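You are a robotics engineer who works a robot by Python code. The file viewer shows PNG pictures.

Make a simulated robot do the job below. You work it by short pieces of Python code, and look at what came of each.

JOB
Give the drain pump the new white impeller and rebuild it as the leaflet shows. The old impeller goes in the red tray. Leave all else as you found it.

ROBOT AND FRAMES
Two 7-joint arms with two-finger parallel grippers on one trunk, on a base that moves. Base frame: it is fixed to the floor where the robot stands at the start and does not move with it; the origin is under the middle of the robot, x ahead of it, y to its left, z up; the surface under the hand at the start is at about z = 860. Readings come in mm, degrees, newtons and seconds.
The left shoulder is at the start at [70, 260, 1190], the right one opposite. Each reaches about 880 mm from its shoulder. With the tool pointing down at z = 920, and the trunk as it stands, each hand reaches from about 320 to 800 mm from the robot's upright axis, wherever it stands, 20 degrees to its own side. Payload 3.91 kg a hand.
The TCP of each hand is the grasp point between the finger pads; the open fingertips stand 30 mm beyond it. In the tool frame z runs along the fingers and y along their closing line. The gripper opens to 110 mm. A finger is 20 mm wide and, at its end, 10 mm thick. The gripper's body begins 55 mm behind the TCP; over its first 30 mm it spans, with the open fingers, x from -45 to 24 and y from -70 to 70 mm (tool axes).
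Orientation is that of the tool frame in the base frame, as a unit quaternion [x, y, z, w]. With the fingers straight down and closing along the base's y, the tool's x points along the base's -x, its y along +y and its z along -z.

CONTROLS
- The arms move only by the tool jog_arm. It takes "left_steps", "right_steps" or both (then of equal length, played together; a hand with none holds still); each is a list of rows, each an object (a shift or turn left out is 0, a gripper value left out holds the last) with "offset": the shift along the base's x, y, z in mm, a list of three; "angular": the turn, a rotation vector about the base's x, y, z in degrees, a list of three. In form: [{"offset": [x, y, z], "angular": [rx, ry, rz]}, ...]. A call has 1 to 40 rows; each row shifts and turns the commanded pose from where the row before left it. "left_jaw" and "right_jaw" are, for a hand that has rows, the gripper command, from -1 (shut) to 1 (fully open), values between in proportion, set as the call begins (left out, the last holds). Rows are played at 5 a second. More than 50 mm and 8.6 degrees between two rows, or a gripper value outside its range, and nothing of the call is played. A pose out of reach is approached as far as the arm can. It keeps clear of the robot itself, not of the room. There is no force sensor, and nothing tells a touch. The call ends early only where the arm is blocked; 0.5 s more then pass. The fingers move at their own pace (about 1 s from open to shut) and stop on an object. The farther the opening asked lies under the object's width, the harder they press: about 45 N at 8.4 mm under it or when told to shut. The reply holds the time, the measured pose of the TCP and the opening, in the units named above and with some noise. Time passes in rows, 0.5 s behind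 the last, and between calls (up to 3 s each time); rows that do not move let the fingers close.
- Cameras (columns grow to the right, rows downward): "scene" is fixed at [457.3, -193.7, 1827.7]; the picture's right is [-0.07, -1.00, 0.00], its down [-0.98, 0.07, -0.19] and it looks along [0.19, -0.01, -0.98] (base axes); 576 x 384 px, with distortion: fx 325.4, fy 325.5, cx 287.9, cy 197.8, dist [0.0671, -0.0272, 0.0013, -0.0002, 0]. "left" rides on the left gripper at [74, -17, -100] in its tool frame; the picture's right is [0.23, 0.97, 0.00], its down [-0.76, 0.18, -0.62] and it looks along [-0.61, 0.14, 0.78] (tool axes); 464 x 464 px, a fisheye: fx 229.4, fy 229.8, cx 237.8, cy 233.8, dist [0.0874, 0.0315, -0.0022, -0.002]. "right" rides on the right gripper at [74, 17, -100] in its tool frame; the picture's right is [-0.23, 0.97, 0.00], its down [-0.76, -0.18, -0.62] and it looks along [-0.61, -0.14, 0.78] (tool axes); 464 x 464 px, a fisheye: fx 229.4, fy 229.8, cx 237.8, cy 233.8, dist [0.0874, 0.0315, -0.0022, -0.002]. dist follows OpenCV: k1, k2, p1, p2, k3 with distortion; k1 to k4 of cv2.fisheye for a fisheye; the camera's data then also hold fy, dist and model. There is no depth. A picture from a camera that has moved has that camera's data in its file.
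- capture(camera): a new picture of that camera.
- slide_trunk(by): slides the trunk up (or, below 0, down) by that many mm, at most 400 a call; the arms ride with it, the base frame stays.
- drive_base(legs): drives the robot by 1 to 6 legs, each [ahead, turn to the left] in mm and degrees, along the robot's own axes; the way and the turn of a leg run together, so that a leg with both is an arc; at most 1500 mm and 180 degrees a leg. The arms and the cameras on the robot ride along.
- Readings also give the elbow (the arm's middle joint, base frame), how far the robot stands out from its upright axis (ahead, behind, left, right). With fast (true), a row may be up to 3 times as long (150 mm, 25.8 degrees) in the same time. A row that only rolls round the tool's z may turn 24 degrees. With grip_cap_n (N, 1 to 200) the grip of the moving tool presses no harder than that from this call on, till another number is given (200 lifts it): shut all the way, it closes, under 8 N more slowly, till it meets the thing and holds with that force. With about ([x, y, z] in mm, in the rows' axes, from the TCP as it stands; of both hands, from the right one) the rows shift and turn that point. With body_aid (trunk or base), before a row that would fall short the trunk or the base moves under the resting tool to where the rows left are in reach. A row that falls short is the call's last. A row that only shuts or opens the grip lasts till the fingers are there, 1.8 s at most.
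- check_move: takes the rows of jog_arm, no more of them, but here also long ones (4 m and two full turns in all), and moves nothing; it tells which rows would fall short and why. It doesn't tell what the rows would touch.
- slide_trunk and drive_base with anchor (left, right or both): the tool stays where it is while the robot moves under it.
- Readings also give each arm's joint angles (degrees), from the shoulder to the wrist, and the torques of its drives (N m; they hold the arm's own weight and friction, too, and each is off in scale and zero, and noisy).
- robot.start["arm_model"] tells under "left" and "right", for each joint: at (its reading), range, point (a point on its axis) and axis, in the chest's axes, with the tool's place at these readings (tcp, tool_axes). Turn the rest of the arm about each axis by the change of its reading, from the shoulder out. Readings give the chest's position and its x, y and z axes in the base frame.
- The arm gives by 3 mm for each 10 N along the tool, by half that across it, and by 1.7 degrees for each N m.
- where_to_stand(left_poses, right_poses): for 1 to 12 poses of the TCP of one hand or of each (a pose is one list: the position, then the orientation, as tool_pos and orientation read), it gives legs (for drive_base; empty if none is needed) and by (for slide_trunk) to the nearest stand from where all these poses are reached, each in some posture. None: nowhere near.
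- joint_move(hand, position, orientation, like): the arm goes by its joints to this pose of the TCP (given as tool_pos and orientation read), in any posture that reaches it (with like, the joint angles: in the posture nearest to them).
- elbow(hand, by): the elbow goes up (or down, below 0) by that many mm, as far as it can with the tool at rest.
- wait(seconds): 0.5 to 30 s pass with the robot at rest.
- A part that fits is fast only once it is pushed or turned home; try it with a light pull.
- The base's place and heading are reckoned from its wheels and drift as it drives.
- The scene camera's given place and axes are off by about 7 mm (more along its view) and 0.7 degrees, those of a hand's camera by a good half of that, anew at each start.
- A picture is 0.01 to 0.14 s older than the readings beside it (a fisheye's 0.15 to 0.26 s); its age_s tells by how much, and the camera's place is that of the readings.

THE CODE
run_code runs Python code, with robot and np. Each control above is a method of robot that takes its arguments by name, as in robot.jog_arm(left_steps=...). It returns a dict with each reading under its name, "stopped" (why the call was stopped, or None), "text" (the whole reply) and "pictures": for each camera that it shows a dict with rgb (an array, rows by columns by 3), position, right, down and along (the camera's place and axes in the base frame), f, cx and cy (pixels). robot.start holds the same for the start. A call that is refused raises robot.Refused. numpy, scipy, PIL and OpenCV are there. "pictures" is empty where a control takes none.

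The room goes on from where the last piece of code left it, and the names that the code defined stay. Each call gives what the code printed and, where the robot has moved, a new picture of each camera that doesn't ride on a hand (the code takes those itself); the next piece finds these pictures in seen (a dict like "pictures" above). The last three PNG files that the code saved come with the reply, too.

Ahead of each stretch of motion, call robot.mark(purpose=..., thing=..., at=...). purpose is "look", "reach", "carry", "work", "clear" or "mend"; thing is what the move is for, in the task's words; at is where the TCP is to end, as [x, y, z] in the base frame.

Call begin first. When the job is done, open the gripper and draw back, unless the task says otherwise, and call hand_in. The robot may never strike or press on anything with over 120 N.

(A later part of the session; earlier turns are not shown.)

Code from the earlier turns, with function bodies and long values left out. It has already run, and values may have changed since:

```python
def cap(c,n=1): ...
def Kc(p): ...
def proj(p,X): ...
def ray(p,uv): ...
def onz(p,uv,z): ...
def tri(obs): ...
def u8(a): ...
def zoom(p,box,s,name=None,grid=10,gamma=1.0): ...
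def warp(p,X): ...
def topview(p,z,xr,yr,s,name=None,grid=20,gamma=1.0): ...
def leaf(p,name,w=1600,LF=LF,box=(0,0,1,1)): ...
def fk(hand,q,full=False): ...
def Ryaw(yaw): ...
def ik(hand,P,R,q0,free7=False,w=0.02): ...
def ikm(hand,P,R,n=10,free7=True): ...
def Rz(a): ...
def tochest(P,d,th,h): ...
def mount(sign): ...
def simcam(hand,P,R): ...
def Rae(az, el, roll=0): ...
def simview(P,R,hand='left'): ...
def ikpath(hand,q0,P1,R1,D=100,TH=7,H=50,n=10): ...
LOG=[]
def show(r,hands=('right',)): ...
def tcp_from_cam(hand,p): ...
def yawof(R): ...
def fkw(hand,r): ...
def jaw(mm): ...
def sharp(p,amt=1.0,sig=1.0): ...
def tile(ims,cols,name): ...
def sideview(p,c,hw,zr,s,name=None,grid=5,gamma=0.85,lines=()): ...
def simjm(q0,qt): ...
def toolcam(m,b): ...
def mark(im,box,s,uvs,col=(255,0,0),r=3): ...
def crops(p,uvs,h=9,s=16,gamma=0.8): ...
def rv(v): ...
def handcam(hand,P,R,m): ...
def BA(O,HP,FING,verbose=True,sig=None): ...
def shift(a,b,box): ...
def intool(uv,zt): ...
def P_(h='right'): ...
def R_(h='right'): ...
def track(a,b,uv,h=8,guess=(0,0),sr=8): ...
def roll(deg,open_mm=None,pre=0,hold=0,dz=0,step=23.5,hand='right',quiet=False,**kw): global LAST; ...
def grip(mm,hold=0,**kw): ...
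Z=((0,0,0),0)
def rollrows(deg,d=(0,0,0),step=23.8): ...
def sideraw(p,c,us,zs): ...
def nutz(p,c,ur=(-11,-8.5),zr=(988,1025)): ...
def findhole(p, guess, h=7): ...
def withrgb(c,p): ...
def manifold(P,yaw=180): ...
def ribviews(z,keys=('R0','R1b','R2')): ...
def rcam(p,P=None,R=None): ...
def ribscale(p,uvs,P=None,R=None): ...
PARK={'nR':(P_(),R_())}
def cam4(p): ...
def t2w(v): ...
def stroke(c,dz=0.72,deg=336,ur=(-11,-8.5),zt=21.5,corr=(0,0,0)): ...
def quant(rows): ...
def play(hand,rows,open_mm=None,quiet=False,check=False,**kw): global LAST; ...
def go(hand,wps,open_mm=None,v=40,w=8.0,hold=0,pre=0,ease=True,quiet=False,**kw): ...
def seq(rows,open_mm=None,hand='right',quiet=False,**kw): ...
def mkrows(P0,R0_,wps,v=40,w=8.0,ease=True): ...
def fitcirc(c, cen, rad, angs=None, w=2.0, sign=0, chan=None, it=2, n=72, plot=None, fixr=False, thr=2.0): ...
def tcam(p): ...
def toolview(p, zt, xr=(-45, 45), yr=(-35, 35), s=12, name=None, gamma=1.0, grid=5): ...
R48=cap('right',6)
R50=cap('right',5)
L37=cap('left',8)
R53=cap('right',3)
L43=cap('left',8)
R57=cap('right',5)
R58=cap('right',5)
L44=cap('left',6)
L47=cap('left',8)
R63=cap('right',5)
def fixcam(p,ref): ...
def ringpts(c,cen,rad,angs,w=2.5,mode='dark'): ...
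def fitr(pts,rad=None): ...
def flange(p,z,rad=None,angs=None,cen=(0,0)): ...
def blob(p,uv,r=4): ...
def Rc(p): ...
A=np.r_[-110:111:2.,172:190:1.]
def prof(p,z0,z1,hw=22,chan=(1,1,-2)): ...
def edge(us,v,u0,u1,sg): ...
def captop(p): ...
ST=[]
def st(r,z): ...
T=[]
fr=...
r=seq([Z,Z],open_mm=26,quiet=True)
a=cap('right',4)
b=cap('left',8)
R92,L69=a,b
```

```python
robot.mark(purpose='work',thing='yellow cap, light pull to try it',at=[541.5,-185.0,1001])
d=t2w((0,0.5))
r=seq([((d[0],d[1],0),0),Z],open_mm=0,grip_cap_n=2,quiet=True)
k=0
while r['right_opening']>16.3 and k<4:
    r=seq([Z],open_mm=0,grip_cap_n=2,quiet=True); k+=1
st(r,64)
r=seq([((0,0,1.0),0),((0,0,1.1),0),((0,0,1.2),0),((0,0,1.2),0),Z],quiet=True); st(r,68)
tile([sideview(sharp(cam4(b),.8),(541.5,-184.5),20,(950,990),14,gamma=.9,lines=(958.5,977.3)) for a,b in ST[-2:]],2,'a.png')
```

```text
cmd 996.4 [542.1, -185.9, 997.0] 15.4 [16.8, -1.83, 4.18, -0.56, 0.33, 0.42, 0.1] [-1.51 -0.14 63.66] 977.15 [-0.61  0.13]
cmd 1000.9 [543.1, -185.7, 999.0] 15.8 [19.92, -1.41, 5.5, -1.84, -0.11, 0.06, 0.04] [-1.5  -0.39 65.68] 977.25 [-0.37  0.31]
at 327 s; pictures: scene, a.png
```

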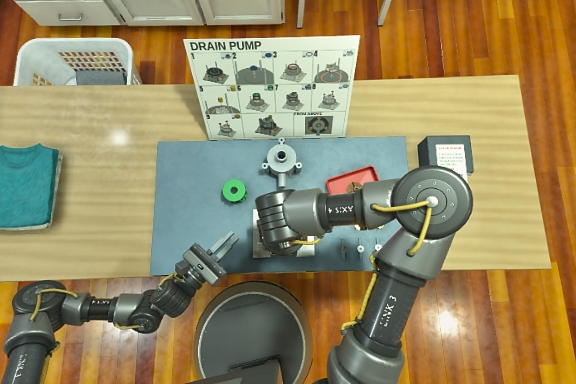

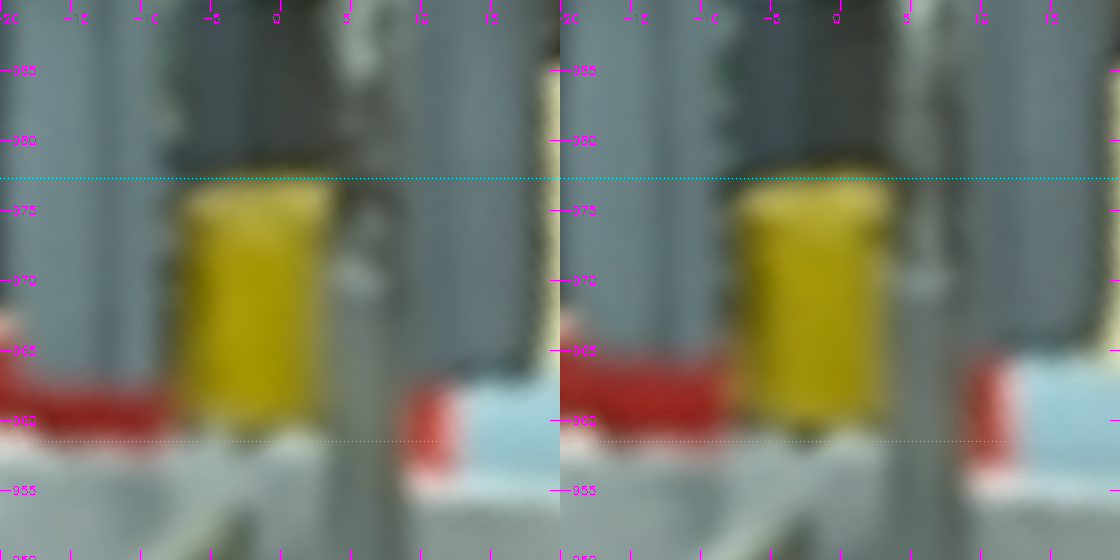

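```python
robot.mark(purpose='clear',thing='yellow cap',at=[541.5,-185.0,1030])
r=seq([Z,Z,((0,0,5),0),((0,0,12),0)],open_mm=34,grip_cap_n=200,quiet=True)
Pk,Rk=PARK['cage']
robot.mark(purpose='reach',thing='green cage',at=[float(x) for x in Pk])
r=go('right',[((543,-184,1050),Ryaw(107),25),((575,-150,1062),Ryaw(110),35),((640,-88,1040),Ryaw(116),42),((669,-58,995),Rk,35),((Pk[0],Pk[1],955),Rk,22)],open_mm=80,hold=3)
R93=cap('right',3); L70=cap('left',6)
dz=955-Pk[2]
GC=dict(w=2.5,chan=(-1,2,-1),sign=-1)
print(fitcirc(tcam(R93),(0,0,16+dz),32,**GC), captop(L70))
tile([toolview(R93,16+dz,(-45,45),(-45,45),7),sideview(sharp(cam4(L70),.8),(541.5,-184.5),45,(915,1005),7,gamma=.9,lines=(977.3,))],2,'a.png')
```

```text
cmd [672.0, -55.0, 955.0] right t 330.9 [673.3, -56.0, 955.2] yaw 118.7 z [-0.002, 0.004, -1.0] open 79.4 q [103.8, 12.4, -119.3, 88.6, -63.9, 14.2, 54.1] tq [23.55, 0.32, 5.09, -2.33, 0.22, -0.11, 0.13]
(array([-2.25,  0.44, 42.4 ]), 31.96, 54, 72) 977.2
at 331 s; pictures: scene, a.png
```

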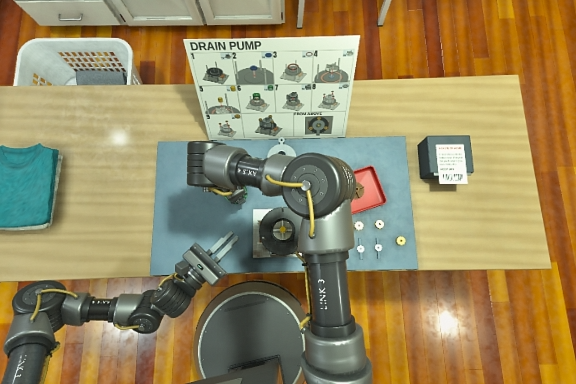

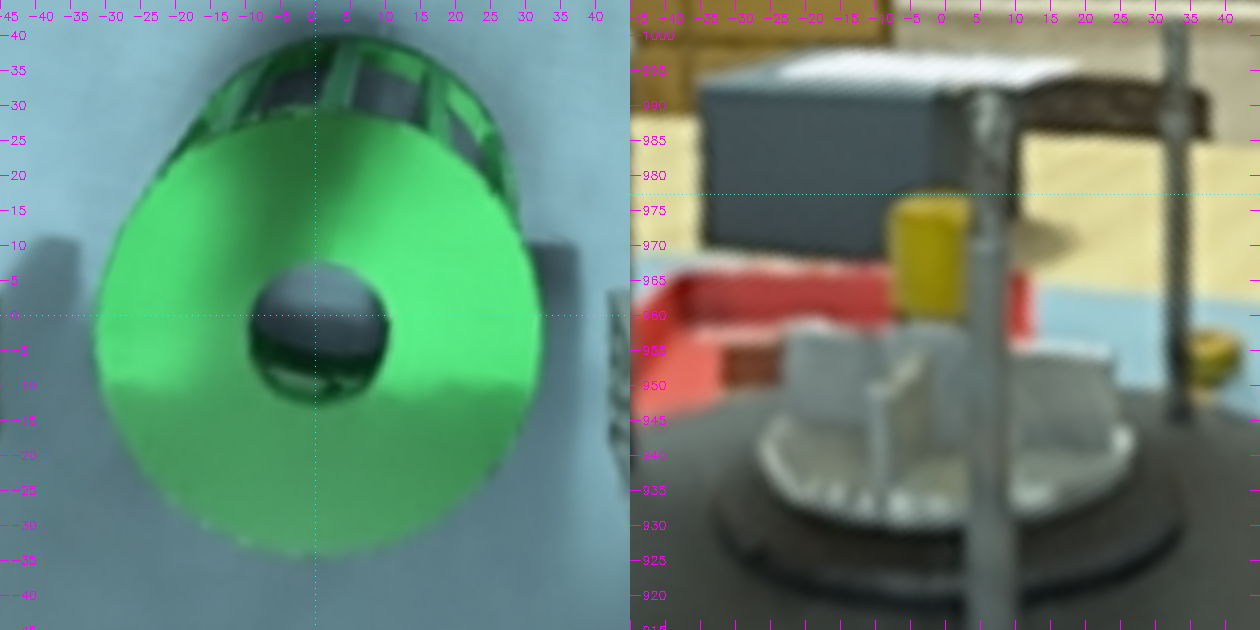

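```python
d=t2w((-1.2,0.4)); P=P_()+d
r=go('right',[((P[0],P[1],940),R_(),10),((P[0],P[1],928.6),R_(),8)],quiet=True)
r=seq([Z,Z],open_mm=0,grip_cap_n=20)
assert 62<r['right_opening']<66
R94=cap('right',2); print(fitcirc(tcam(R94),(0,0,16),32,**GC))
robot.mark(purpose='carry',thing='green cage over the impeller',at=[542.1,-184.7,998])
r=go('right',[((P[0],P[1],960),R_(),18),((668,-59,1030),R_(),40),((640,-87,1078),R_(),35),((580,-147,1085),R_(),40),((545,-182,1080),R_(),25),((542.1,-184.7,1066),R_(),12),((542.1,-184.7,1048),R_(),10)],hold=3)
R95=cap('right',3); L71=cap('left',4)
print(fitcirc(tcam(R95),(0,0,16),32,**GC),flange(R95,115,rad=64.7,angs=np.r_[-100:101:2.]))
for k,c in ((57,998),(58,None),(59,None)):
    p=globals()[f'R{k}']; print(k,p['position'],fitcirc(tcam(p),(0,0,16),32,**GC))
tile([sideview(sharp(cam4(p),.8),(541.5,-184.5),45,(915,1045),6,gamma=.9) for p in (L43,L44,L71)],3,'a.png')
tile([zoom(p,(130,70,350,290),3) for p in (R57,R58,R95)],3,'b.png')
```

```text
cmd [671.1, -54.1, 928.6] right t 333.6 [670.6, -55.2, 928.4] yaw 118.7 z [-0.001, 0.003, -1.0] open 64.2 q [101.9, 11.7, -121.4, 87.9, -61.3, 12.7, 54.4] tq [23.3, 0.46, 4.64, -2.36, 0.19, -0.06, 0.1]
(array([-1.07, -0.01, 16.  ]), 32.04, 61, 72)
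cmd [542.1, -184.7, 1048.0] right t 337.1 [541.5, -186.7, 1048.6] yaw 118.7 z [-0.002, 0.004, -1.0] open 64.2 q [119.9, 36.8, -115.1, 131.2, -69.6, 13.7, 69.8] tq [17.65, -2.25, 4.74, -2.58, 0.13, 0.03, 0.07]
(array([-1.05, -0.07, 16.  ]), 31.96, 55, 72) (array([ -1.35,  -1.32,  64.  , 114.24]), np.float64(0.23))
57 [ 563.5 -257.7 1100.2] (array([-0.02, -0.11, 16.  ]), 31.89, 60, 72)
58 [ 564.4 -258.3 1098.7] (array([-0.73, -0.1 , 16.  ]), 31.9, 54, 72)
59 [ 563.1 -258.3 1108.6] (array([-0.69, -0.08, 16.  ]), 31.89, 54, 72)
at 337 s; pictures: scene, a.png, b.png
```

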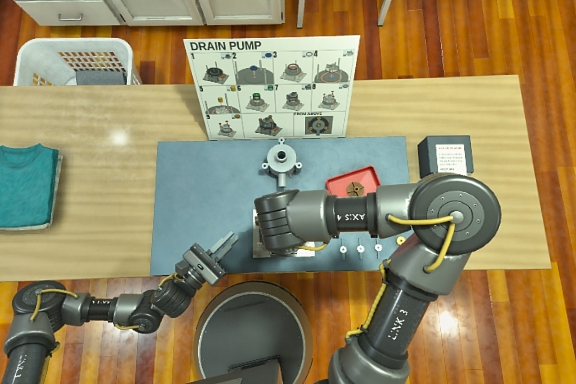

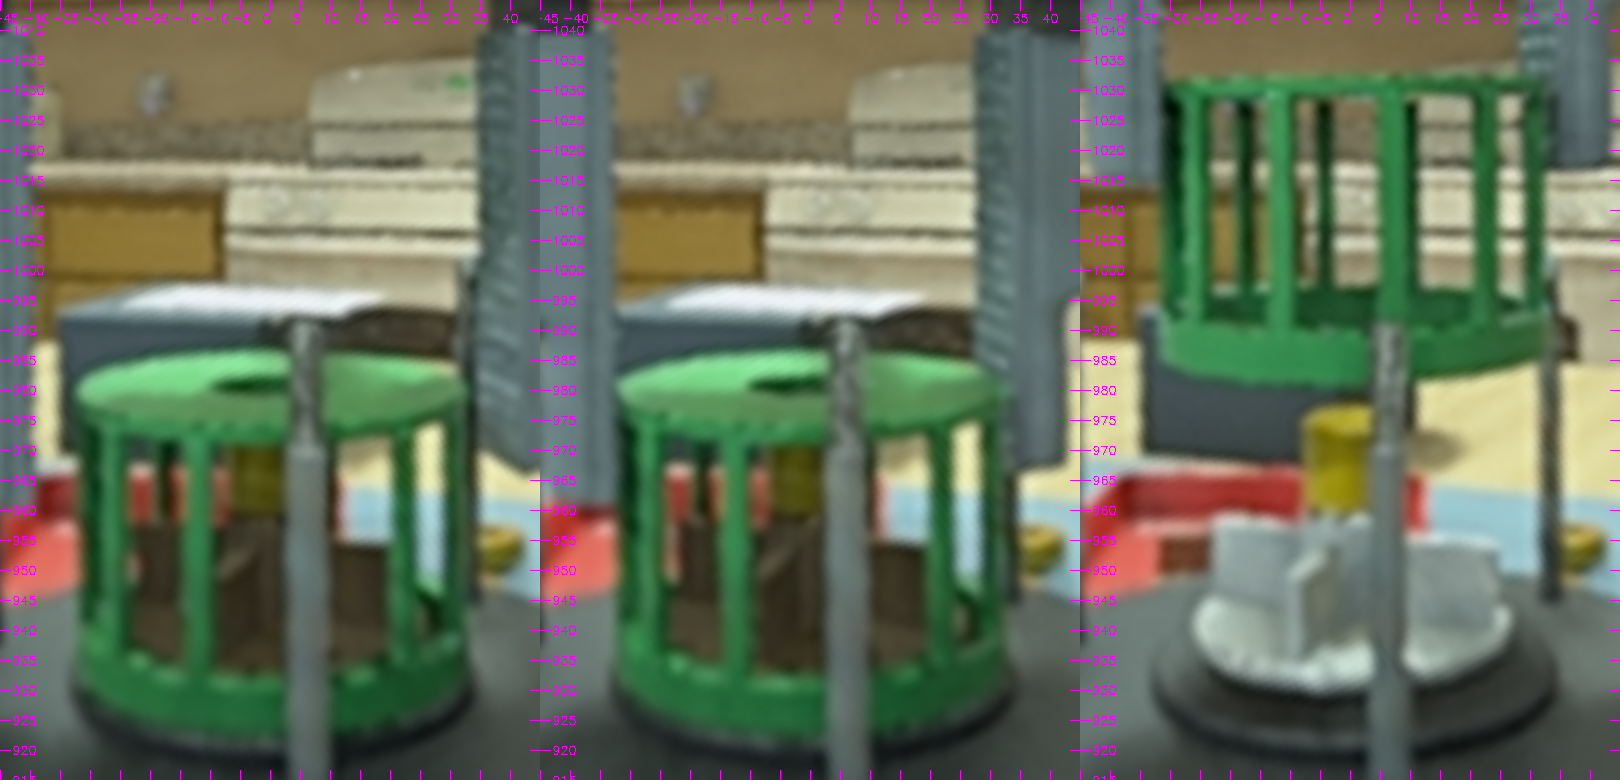

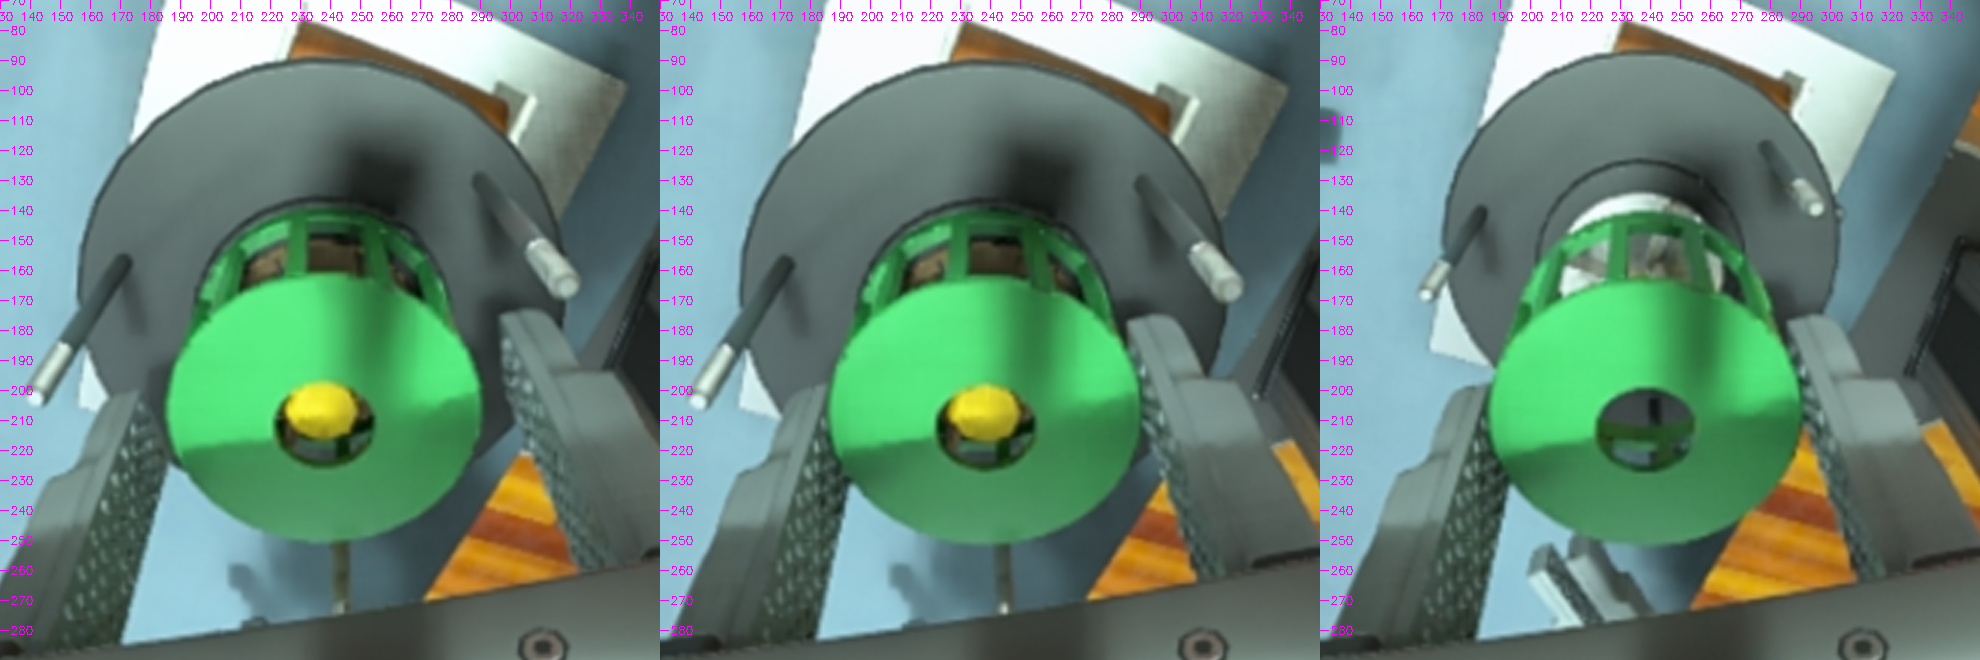

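```python
d=t2w((-0.1,-0.5)); P=P_()+d
r=go('right',[((P[0],P[1],1020),R_(),10),((P[0],P[1],1001.5),R_(),7)],hold=2)
R96=cap('right',3); L72=cap('left',4)
AA=np.r_[-85:86:2.]
for p,z in ((R57,65),(R58,65),(R96,68)):
    print(fitcirc(tcam(p),(0,0,16),32,**GC),flange(p,z,rad=64.7,angs=AA),fitcirc(tcam(p),(0,0,59.5),32,angs=np.arange(-50,51,3.),fixr=True,**GC))
tile([sideview(sharp(cam4(p),.8),(541.5,-184.5),42,(915,1000),10,gamma=.9) for p in (L44,L72)],2,'a.png')
tile([zoom(p,(150,110,330,260),5) for p in (R58,R96)],2,'b.png')
```

```text
cmd [542.5, -184.4, 1001.5] right t 339.0 [543.3, -185.6, 1002.5] yaw 118.7 z [-0.002, 0.004, -1.0] open 64.2 q [113.2, 36.1, -116.8, 130.4, -68.4, 6.2, 69.2] tq [18.31, -1.6, 4.86, -1.4, 0.18, -0.06, 0.09]
(array([-0.02, -0.11, 16.  ]), 31.89, 60, 72) (array([-0.18, -0.65, 64.09, 65.42]), np.float64(0.2)) (array([-0.54, -0.06, 59.5 ]), 32.0, 30, 34)
(array([-0.73, -0.1 , 16.  ]), 31.9, 54, 72) (array([-0.7 , -0.17, 64.57, 65.12]), np.float64(0.18)) (array([-0.95, -0.07, 59.5 ]), 32.0, 30, 34)
(array([-1.03, -0.02, 16.  ]), 31.99, 55, 72) (array([-1.46, -0.26, 64.  , 68.43]), np.float64(0.17)) (array([-1.06,  0.  , 59.5 ]), 32.0, 29, 34)
at 339 s; pictures: scene, a.png, b.png
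```

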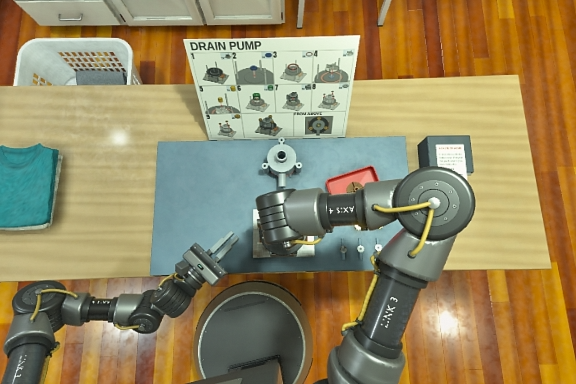

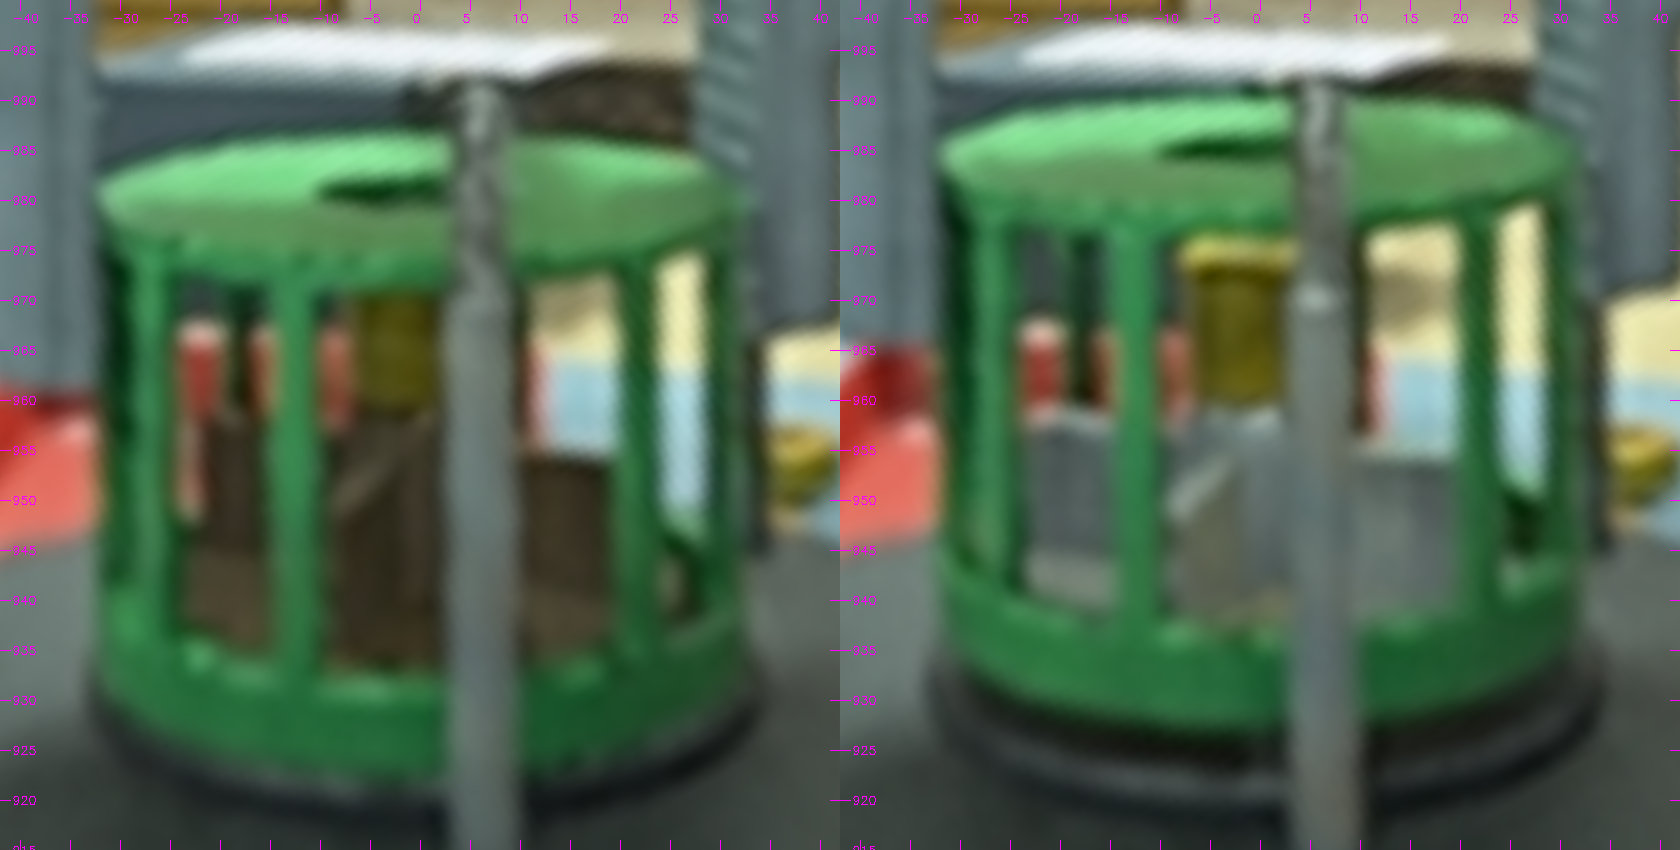

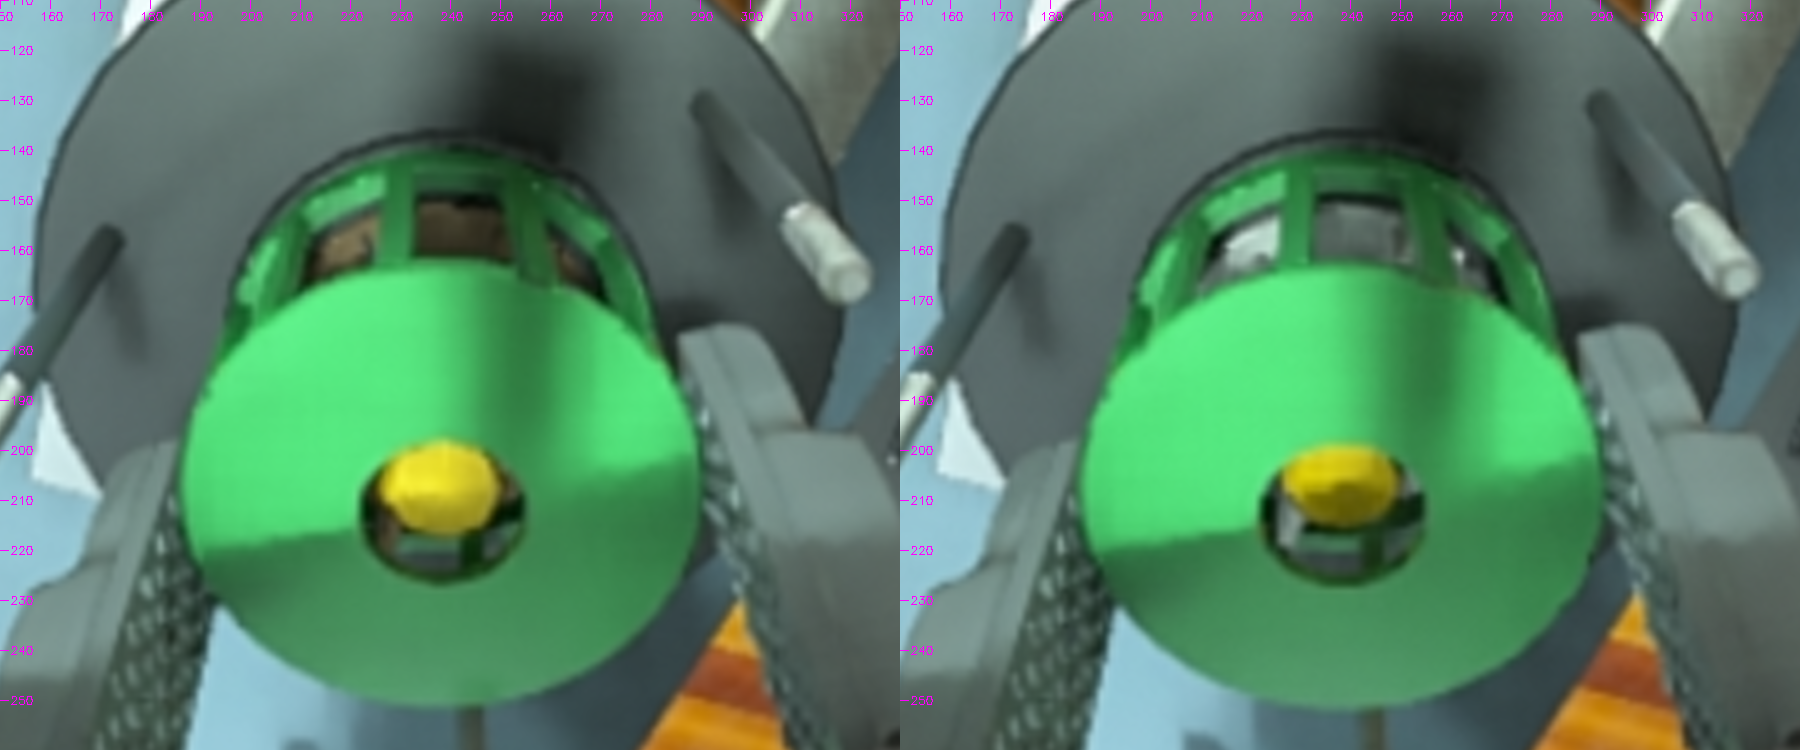

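```python
for i,(h,(P,R),r) in enumerate(LOG):
    if h=='right' and abs(P[0]-542.1)<0.3 and abs(P[1]+184.7)<0.3 and 985<P[2]<1020 and r['right_opening']>60 and i<100:
        print(i,P,r['right_tool_pos'],r['right_opening'],r['right_joint torques'][:5])
d=t2w((-0.4,0))
r=seq([((d[0],d[1],-2),0),((0,0,-2.3),0),((0,0,-2.3),0),((0,0,-2.3),0),Z]); a=cap('right',2); print(flange(a,65,rad=64.7,angs=AA))
r=seq([((0,0,1.8),0),((0,0,1.4),0),((0,0,0.8),0),Z,Z])
R97=cap('right',3); L73=cap('left',4)
print(fitcirc(tcam(R97),(0,0,16),32,**GC),flange(R97,65,rad=64.7,angs=AA),fitcirc(tcam(R97),(0,0,59.5),32,angs=np.arange(-50,51,3.),fixr=True,**GC))
tile([sideview(sharp(cam4(p),.8),(541.5,-184.5),42,(915,1000),10,gamma=.9,lines=(922.5,987)) for p in (L44,L73)],2,'a.png')
```

```text
90 [ 542.1 -184.7  998. ] [541.8, -184.6, 998.4] 78.4 [17.47, -2.33, 4.47, -1.94, 0.18]
91 [ 542.1 -184.7  998. ] [542.2, -184.7, 998.3] 64.3 [17.72, -1.97, 4.52, -1.51, 0.12]
92 [ 542.1 -184.7 1008. ] [541.8, -185.5, 1008.5] 64.3 [18.03, -1.71, 4.55, -2.06, 0.1]
cmd [542.3, -184.0, 992.6] right t 340.3 [542.1, -185.6, 999.3] yaw 118.7 z [0.0, 0.004, -1.0] open 64.2 q [112.4, 36.0, -117.0, 129.9, -68.3, 5.5, 68.9] tq [12.92, -3.12, 2.99, -1.05, 1.15, -0.1, 0.17]
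(array([-1.7 ,  0.01, 64.02, 64.54]), np.float64(0.18))
cmd [542.3, -184.0, 996.6] right t 341.3 [544.1, -184.6, 998.5] yaw 118.7 z [0.0, 0.004, -1.0] open 64.2 q [112.5, 35.9, -116.8, 130.3, -68.4, 5.5, 69.4] tq [16.1, -2.6, 4.04, -1.18, 0.42, -0.04, 0.16]
(array([-1.07, -0.04, 16.  ]), 32.01, 57, 72) (array([-0.57,  0.25, 64.71, 64.73]), np.float64(0.19)) (array([-1.06, -0.05, 59.5 ]), 32.0, 30, 34)
at 341 s; pictures: scene, a.png
```

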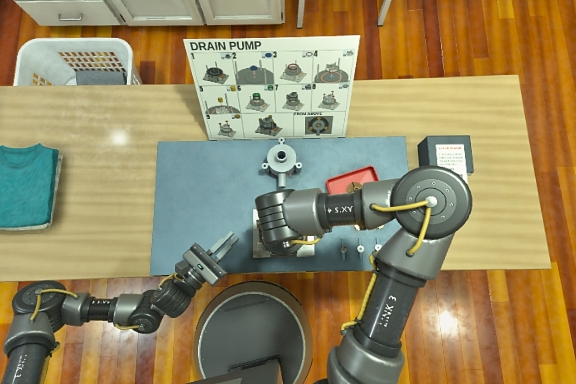

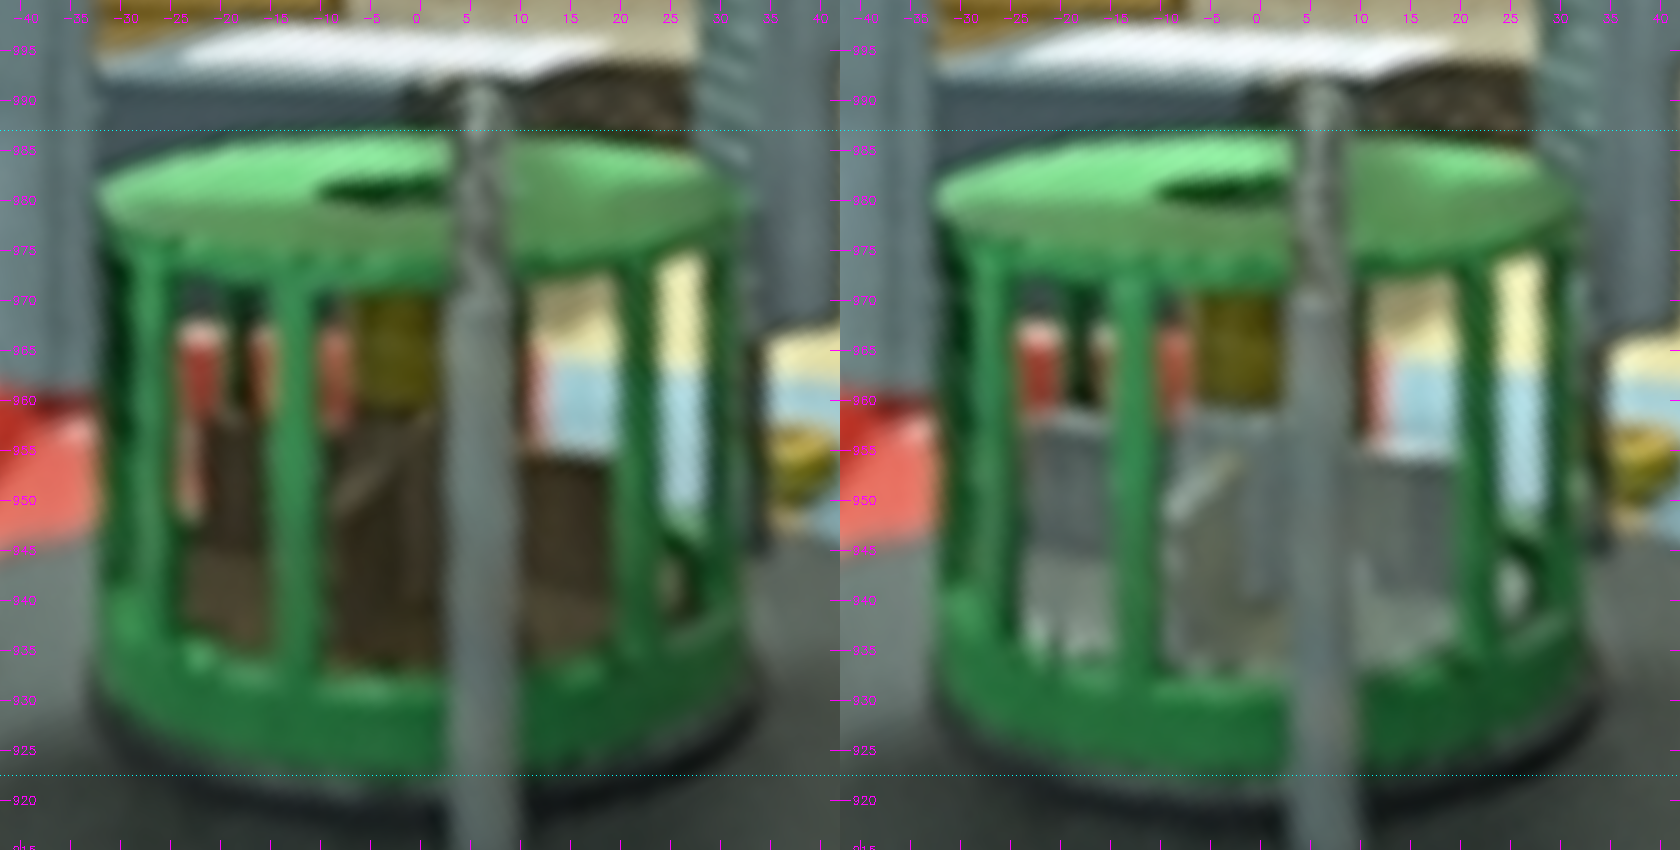

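```python
robot.mark(purpose='clear',thing='green cage',at=[542.3,-184,1045])
r=seq([((0,0,0.8),0),Z,((0,0,6),0),((0,0,14),0),((0,0,20),0)],open_mm=76,quiet=True)
Pv,Rv=PARK['cover']
robot.mark(purpose='reach',thing='cover',at=[float(x) for x in Pv])
r=go('right',[((555,-185,1058),Rv,25),((640,-190,1060),Rv,45),((725,-195,1030),Rv,40),((748,-197,1000),Rv,25),((Pv[0],Pv[1],985),Rv,15)],open_mm=48,hold=3)
R98=cap('right',3); L74=cap('left',6)
dz=985-Pv[2]
print(fitcirc(tcam(R98),(0,0,11.3+dz),11.7,w=3,sign=1))
tile([toolview(R98,11.3+dz,(-45,45),(-45,45),7),sideview(sharp(cam4(L74),.8),(541.5,-184.5),45,(915,1005),7,gamma=.9,lines=(922.5,987))],2,'a.png')
tile([zoom(p,(100,50,380,300),3) for p in (R48,R53,R98)][::2],2,'b.png')
```

```text
cmd [750.0, -197.0, 985.0] right t 345.5 [752.0, -197.7, 983.8] yaw 118.8 z [0.001, -0.003, -1.0] open 48.4 q [106.6, 23.8, -124.7, 75.2, -66.6, 21.6, 29.3] tq [23.82, -1.21, 4.34, -3.33, 0.24, -0.12, 0.1]
(array([-2.09,  0.38, 32.7 ]), 11.79, 71, 72)
at 346 s; pictures: scene, a.png, b.png
```

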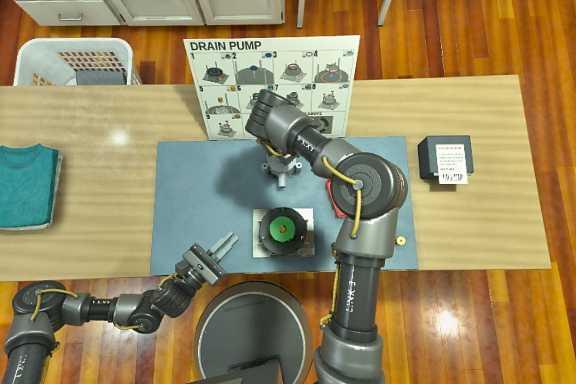

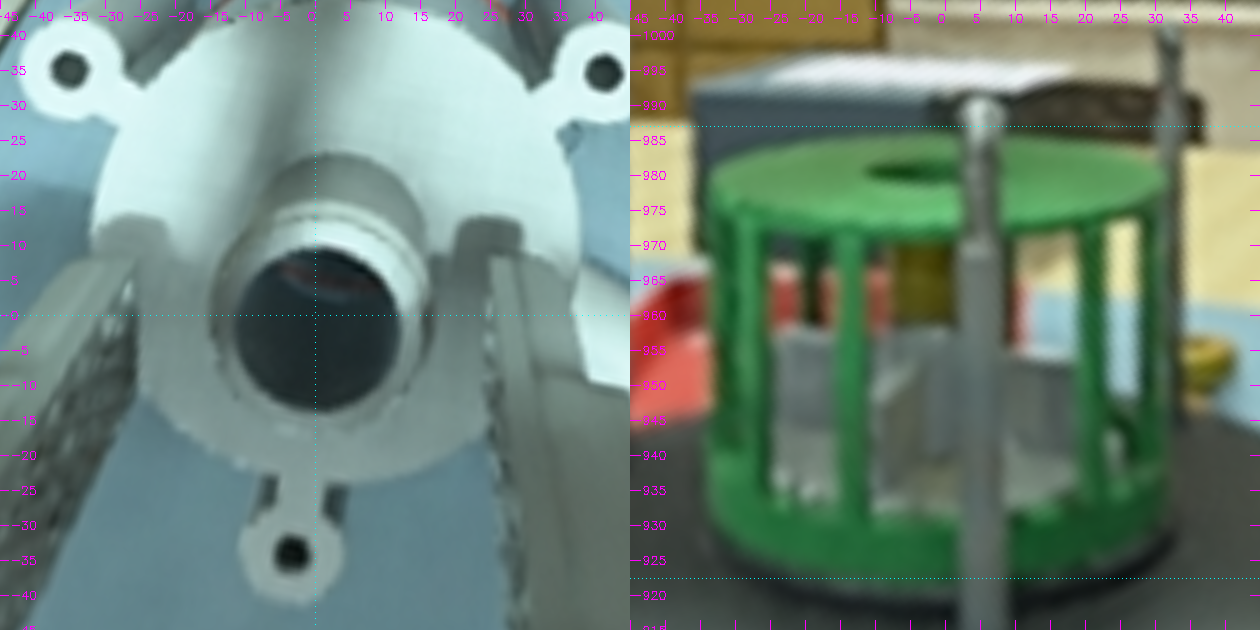

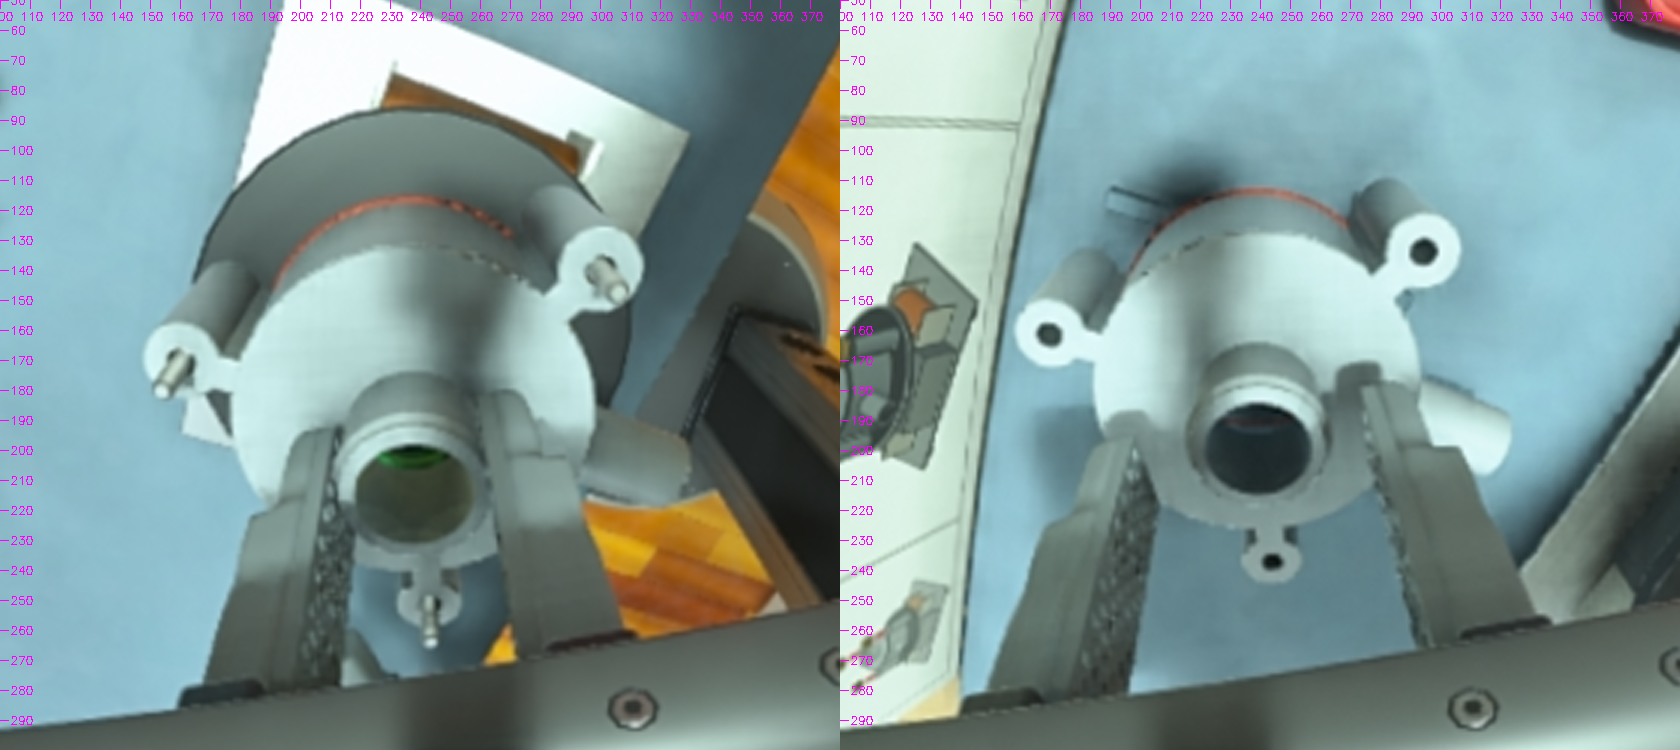

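```python
d=t2w((-1.7,0.5)); P=P_()+d
r=go('right',[((P[0],P[1],974),R_(),8),((P[0],P[1],964.2),R_(),6)],open_mm=44,hold=1,quiet=True)
R99=cap('right',2); f=fitcirc(tcam(R99),(0,0,11.3),11.7,w=2.5,sign=1); print(f, fitcirc(tcam(R48),(0,0,11.3),11.7,w=2.5,sign=1))
assert abs(f[0][0]-0.35)<1.5 and abs(f[0][1])<1.5
r=seq([Z,Z],open_mm=0,grip_cap_n=200)
R100=cap('right',2); print(fitcirc(tcam(R100),(0,0,11.3),11.7,w=2.5,sign=1))
robot.mark(purpose='carry',thing='cover with its seal onto the pump',at=[541.9,-183.8,1022.5])
r=go('right',[((P[0],P[1],975),R_(),6),((P[0]-1,P[1],1000),R_(),12)],hold=2)
R101=cap('right',3); L75=cap('left',4)
print(fitcirc(tcam(R101),(0,0,11.3),11.7,w=2.5,sign=1))
tile([zoom(R101,(130,70,350,290),4),zoom(L75,(150,60,270,180),7)],2,'a.png')
```

```text
(array([ 1.07, -0.24, 11.3 ]), 11.69, 72, 72) (array([ 0.35, -0.14, 11.3 ]), 11.66, 71, 72)
cmd [748.7, -195.8, 964.2] right t 347.6 [749.9, -197.7, 963.9] yaw 118.8 z [0.0, -0.0, -1.0] open 29.2 q [105.4, 23.5, -126.4, 75.8, -63.8, 20.8, 30.7] tq [24.41, -0.93, 4.39, -3.02, 0.21, -0.11, 0.08]
(array([-0.27, -0.33, 11.3 ]), 11.81, 72, 72)
cmd [747.7, -195.8, 1000.0] right t 349.1 [748.9, -196.2, 1000.0] yaw 118.8 z [0.0, -0.0, -1.0] open 29.1 q [109.0, 23.9, -125.4, 76.8, -66.9, 22.9, 30.3] tq [24.72, -1.13, 4.56, -3.9, 0.16, 0.01, 0.05]
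(array([-0.27, -0.34, 11.3 ]), 11.8, 72, 72)
at 349 s; pictures: scene, a.png
```

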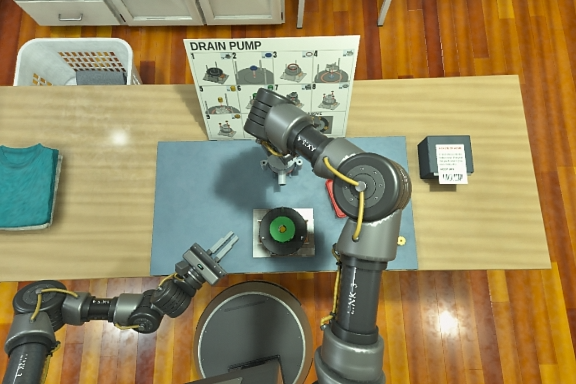

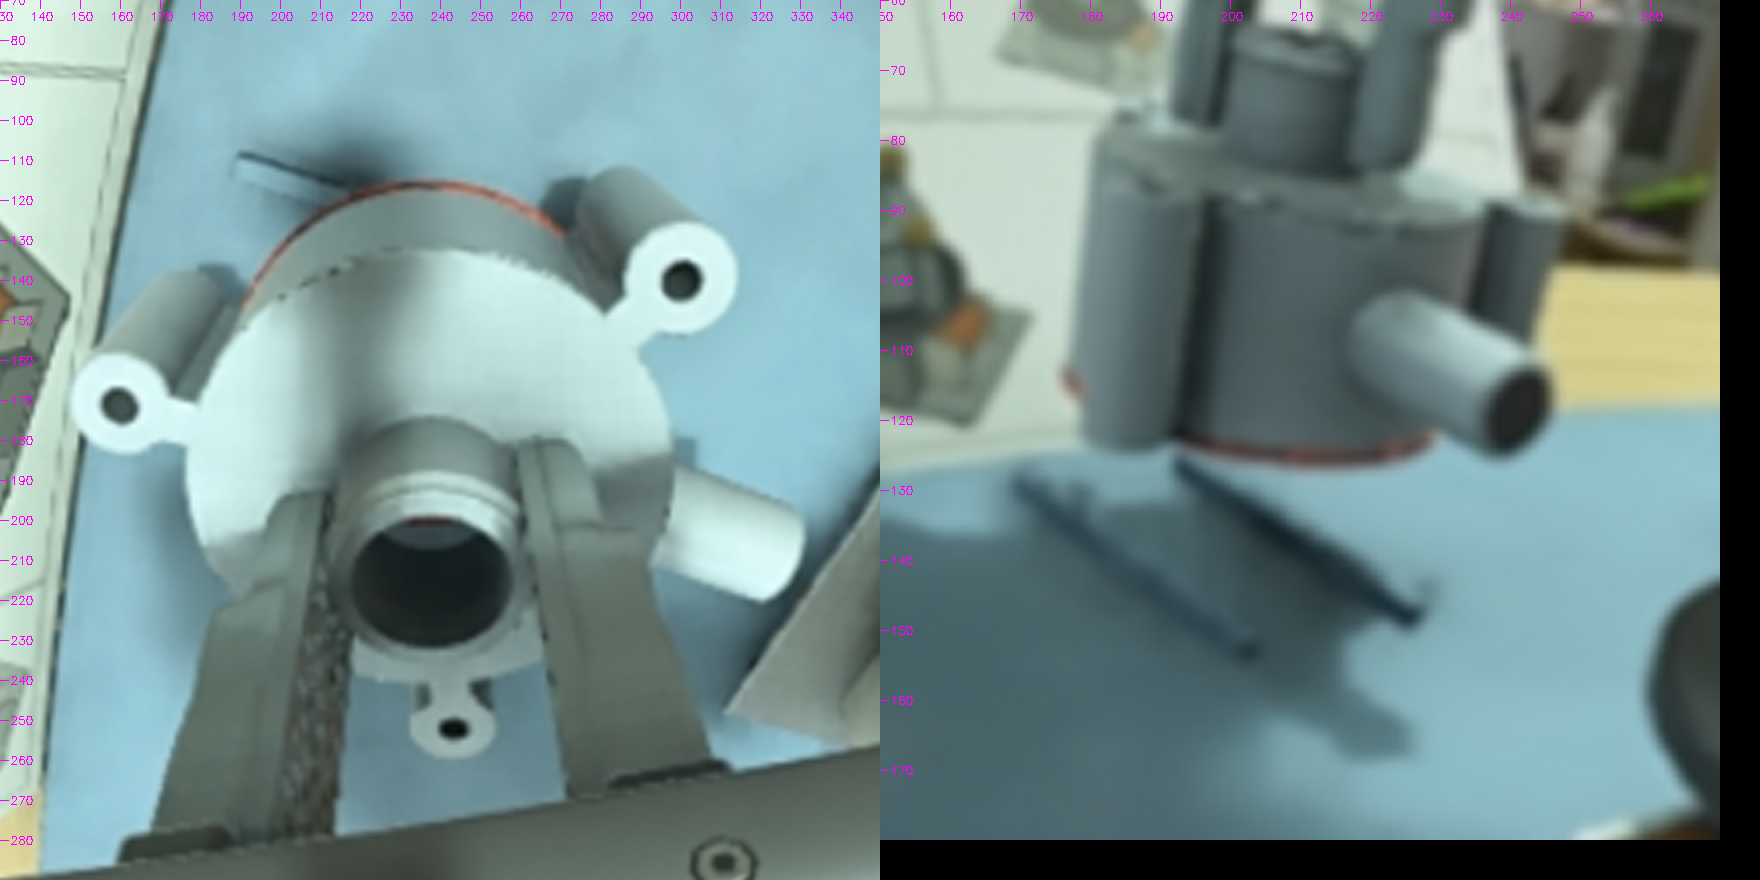

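```python
Rv=R_().copy()
r=go('right',[((742,-195.5,1065),Rv,30),((705,-193,1112),Rv,35),((620,-188,1122),Rv,40),((552,-184.5,1118),Rv,30),((542.0,-184.2,1108),Rv,12),((542.0,-184.2,1093),Rv,8)],hold=3)
R102=cap('right',4); L76=cap('left',6)
tile([zoom(p,(130,70,350,290),4) for p in (R50,R102)],2,'a.png')
tile([sideview(sharp(cam4(p),.8),(541.5,-184.5),65,(965,1040),7,gamma=.8) for p in (L37,L76)],2,'b.png')
```

```text
cmd [542.0, -184.2, 1093.0] right t 352.4 [542.7, -185.5, 1093.4] yaw 118.8 z [0.0, -0.0, -1.0] open 29.1 q [127.6, 36.3, -115.6, 130.2, -69.2, 21.4, 69.2] tq [17.16, -3.2, 4.62, -3.55, 0.13, -0.07, 0.08]
at 352 s; pictures: scene, a.png, b.png
```

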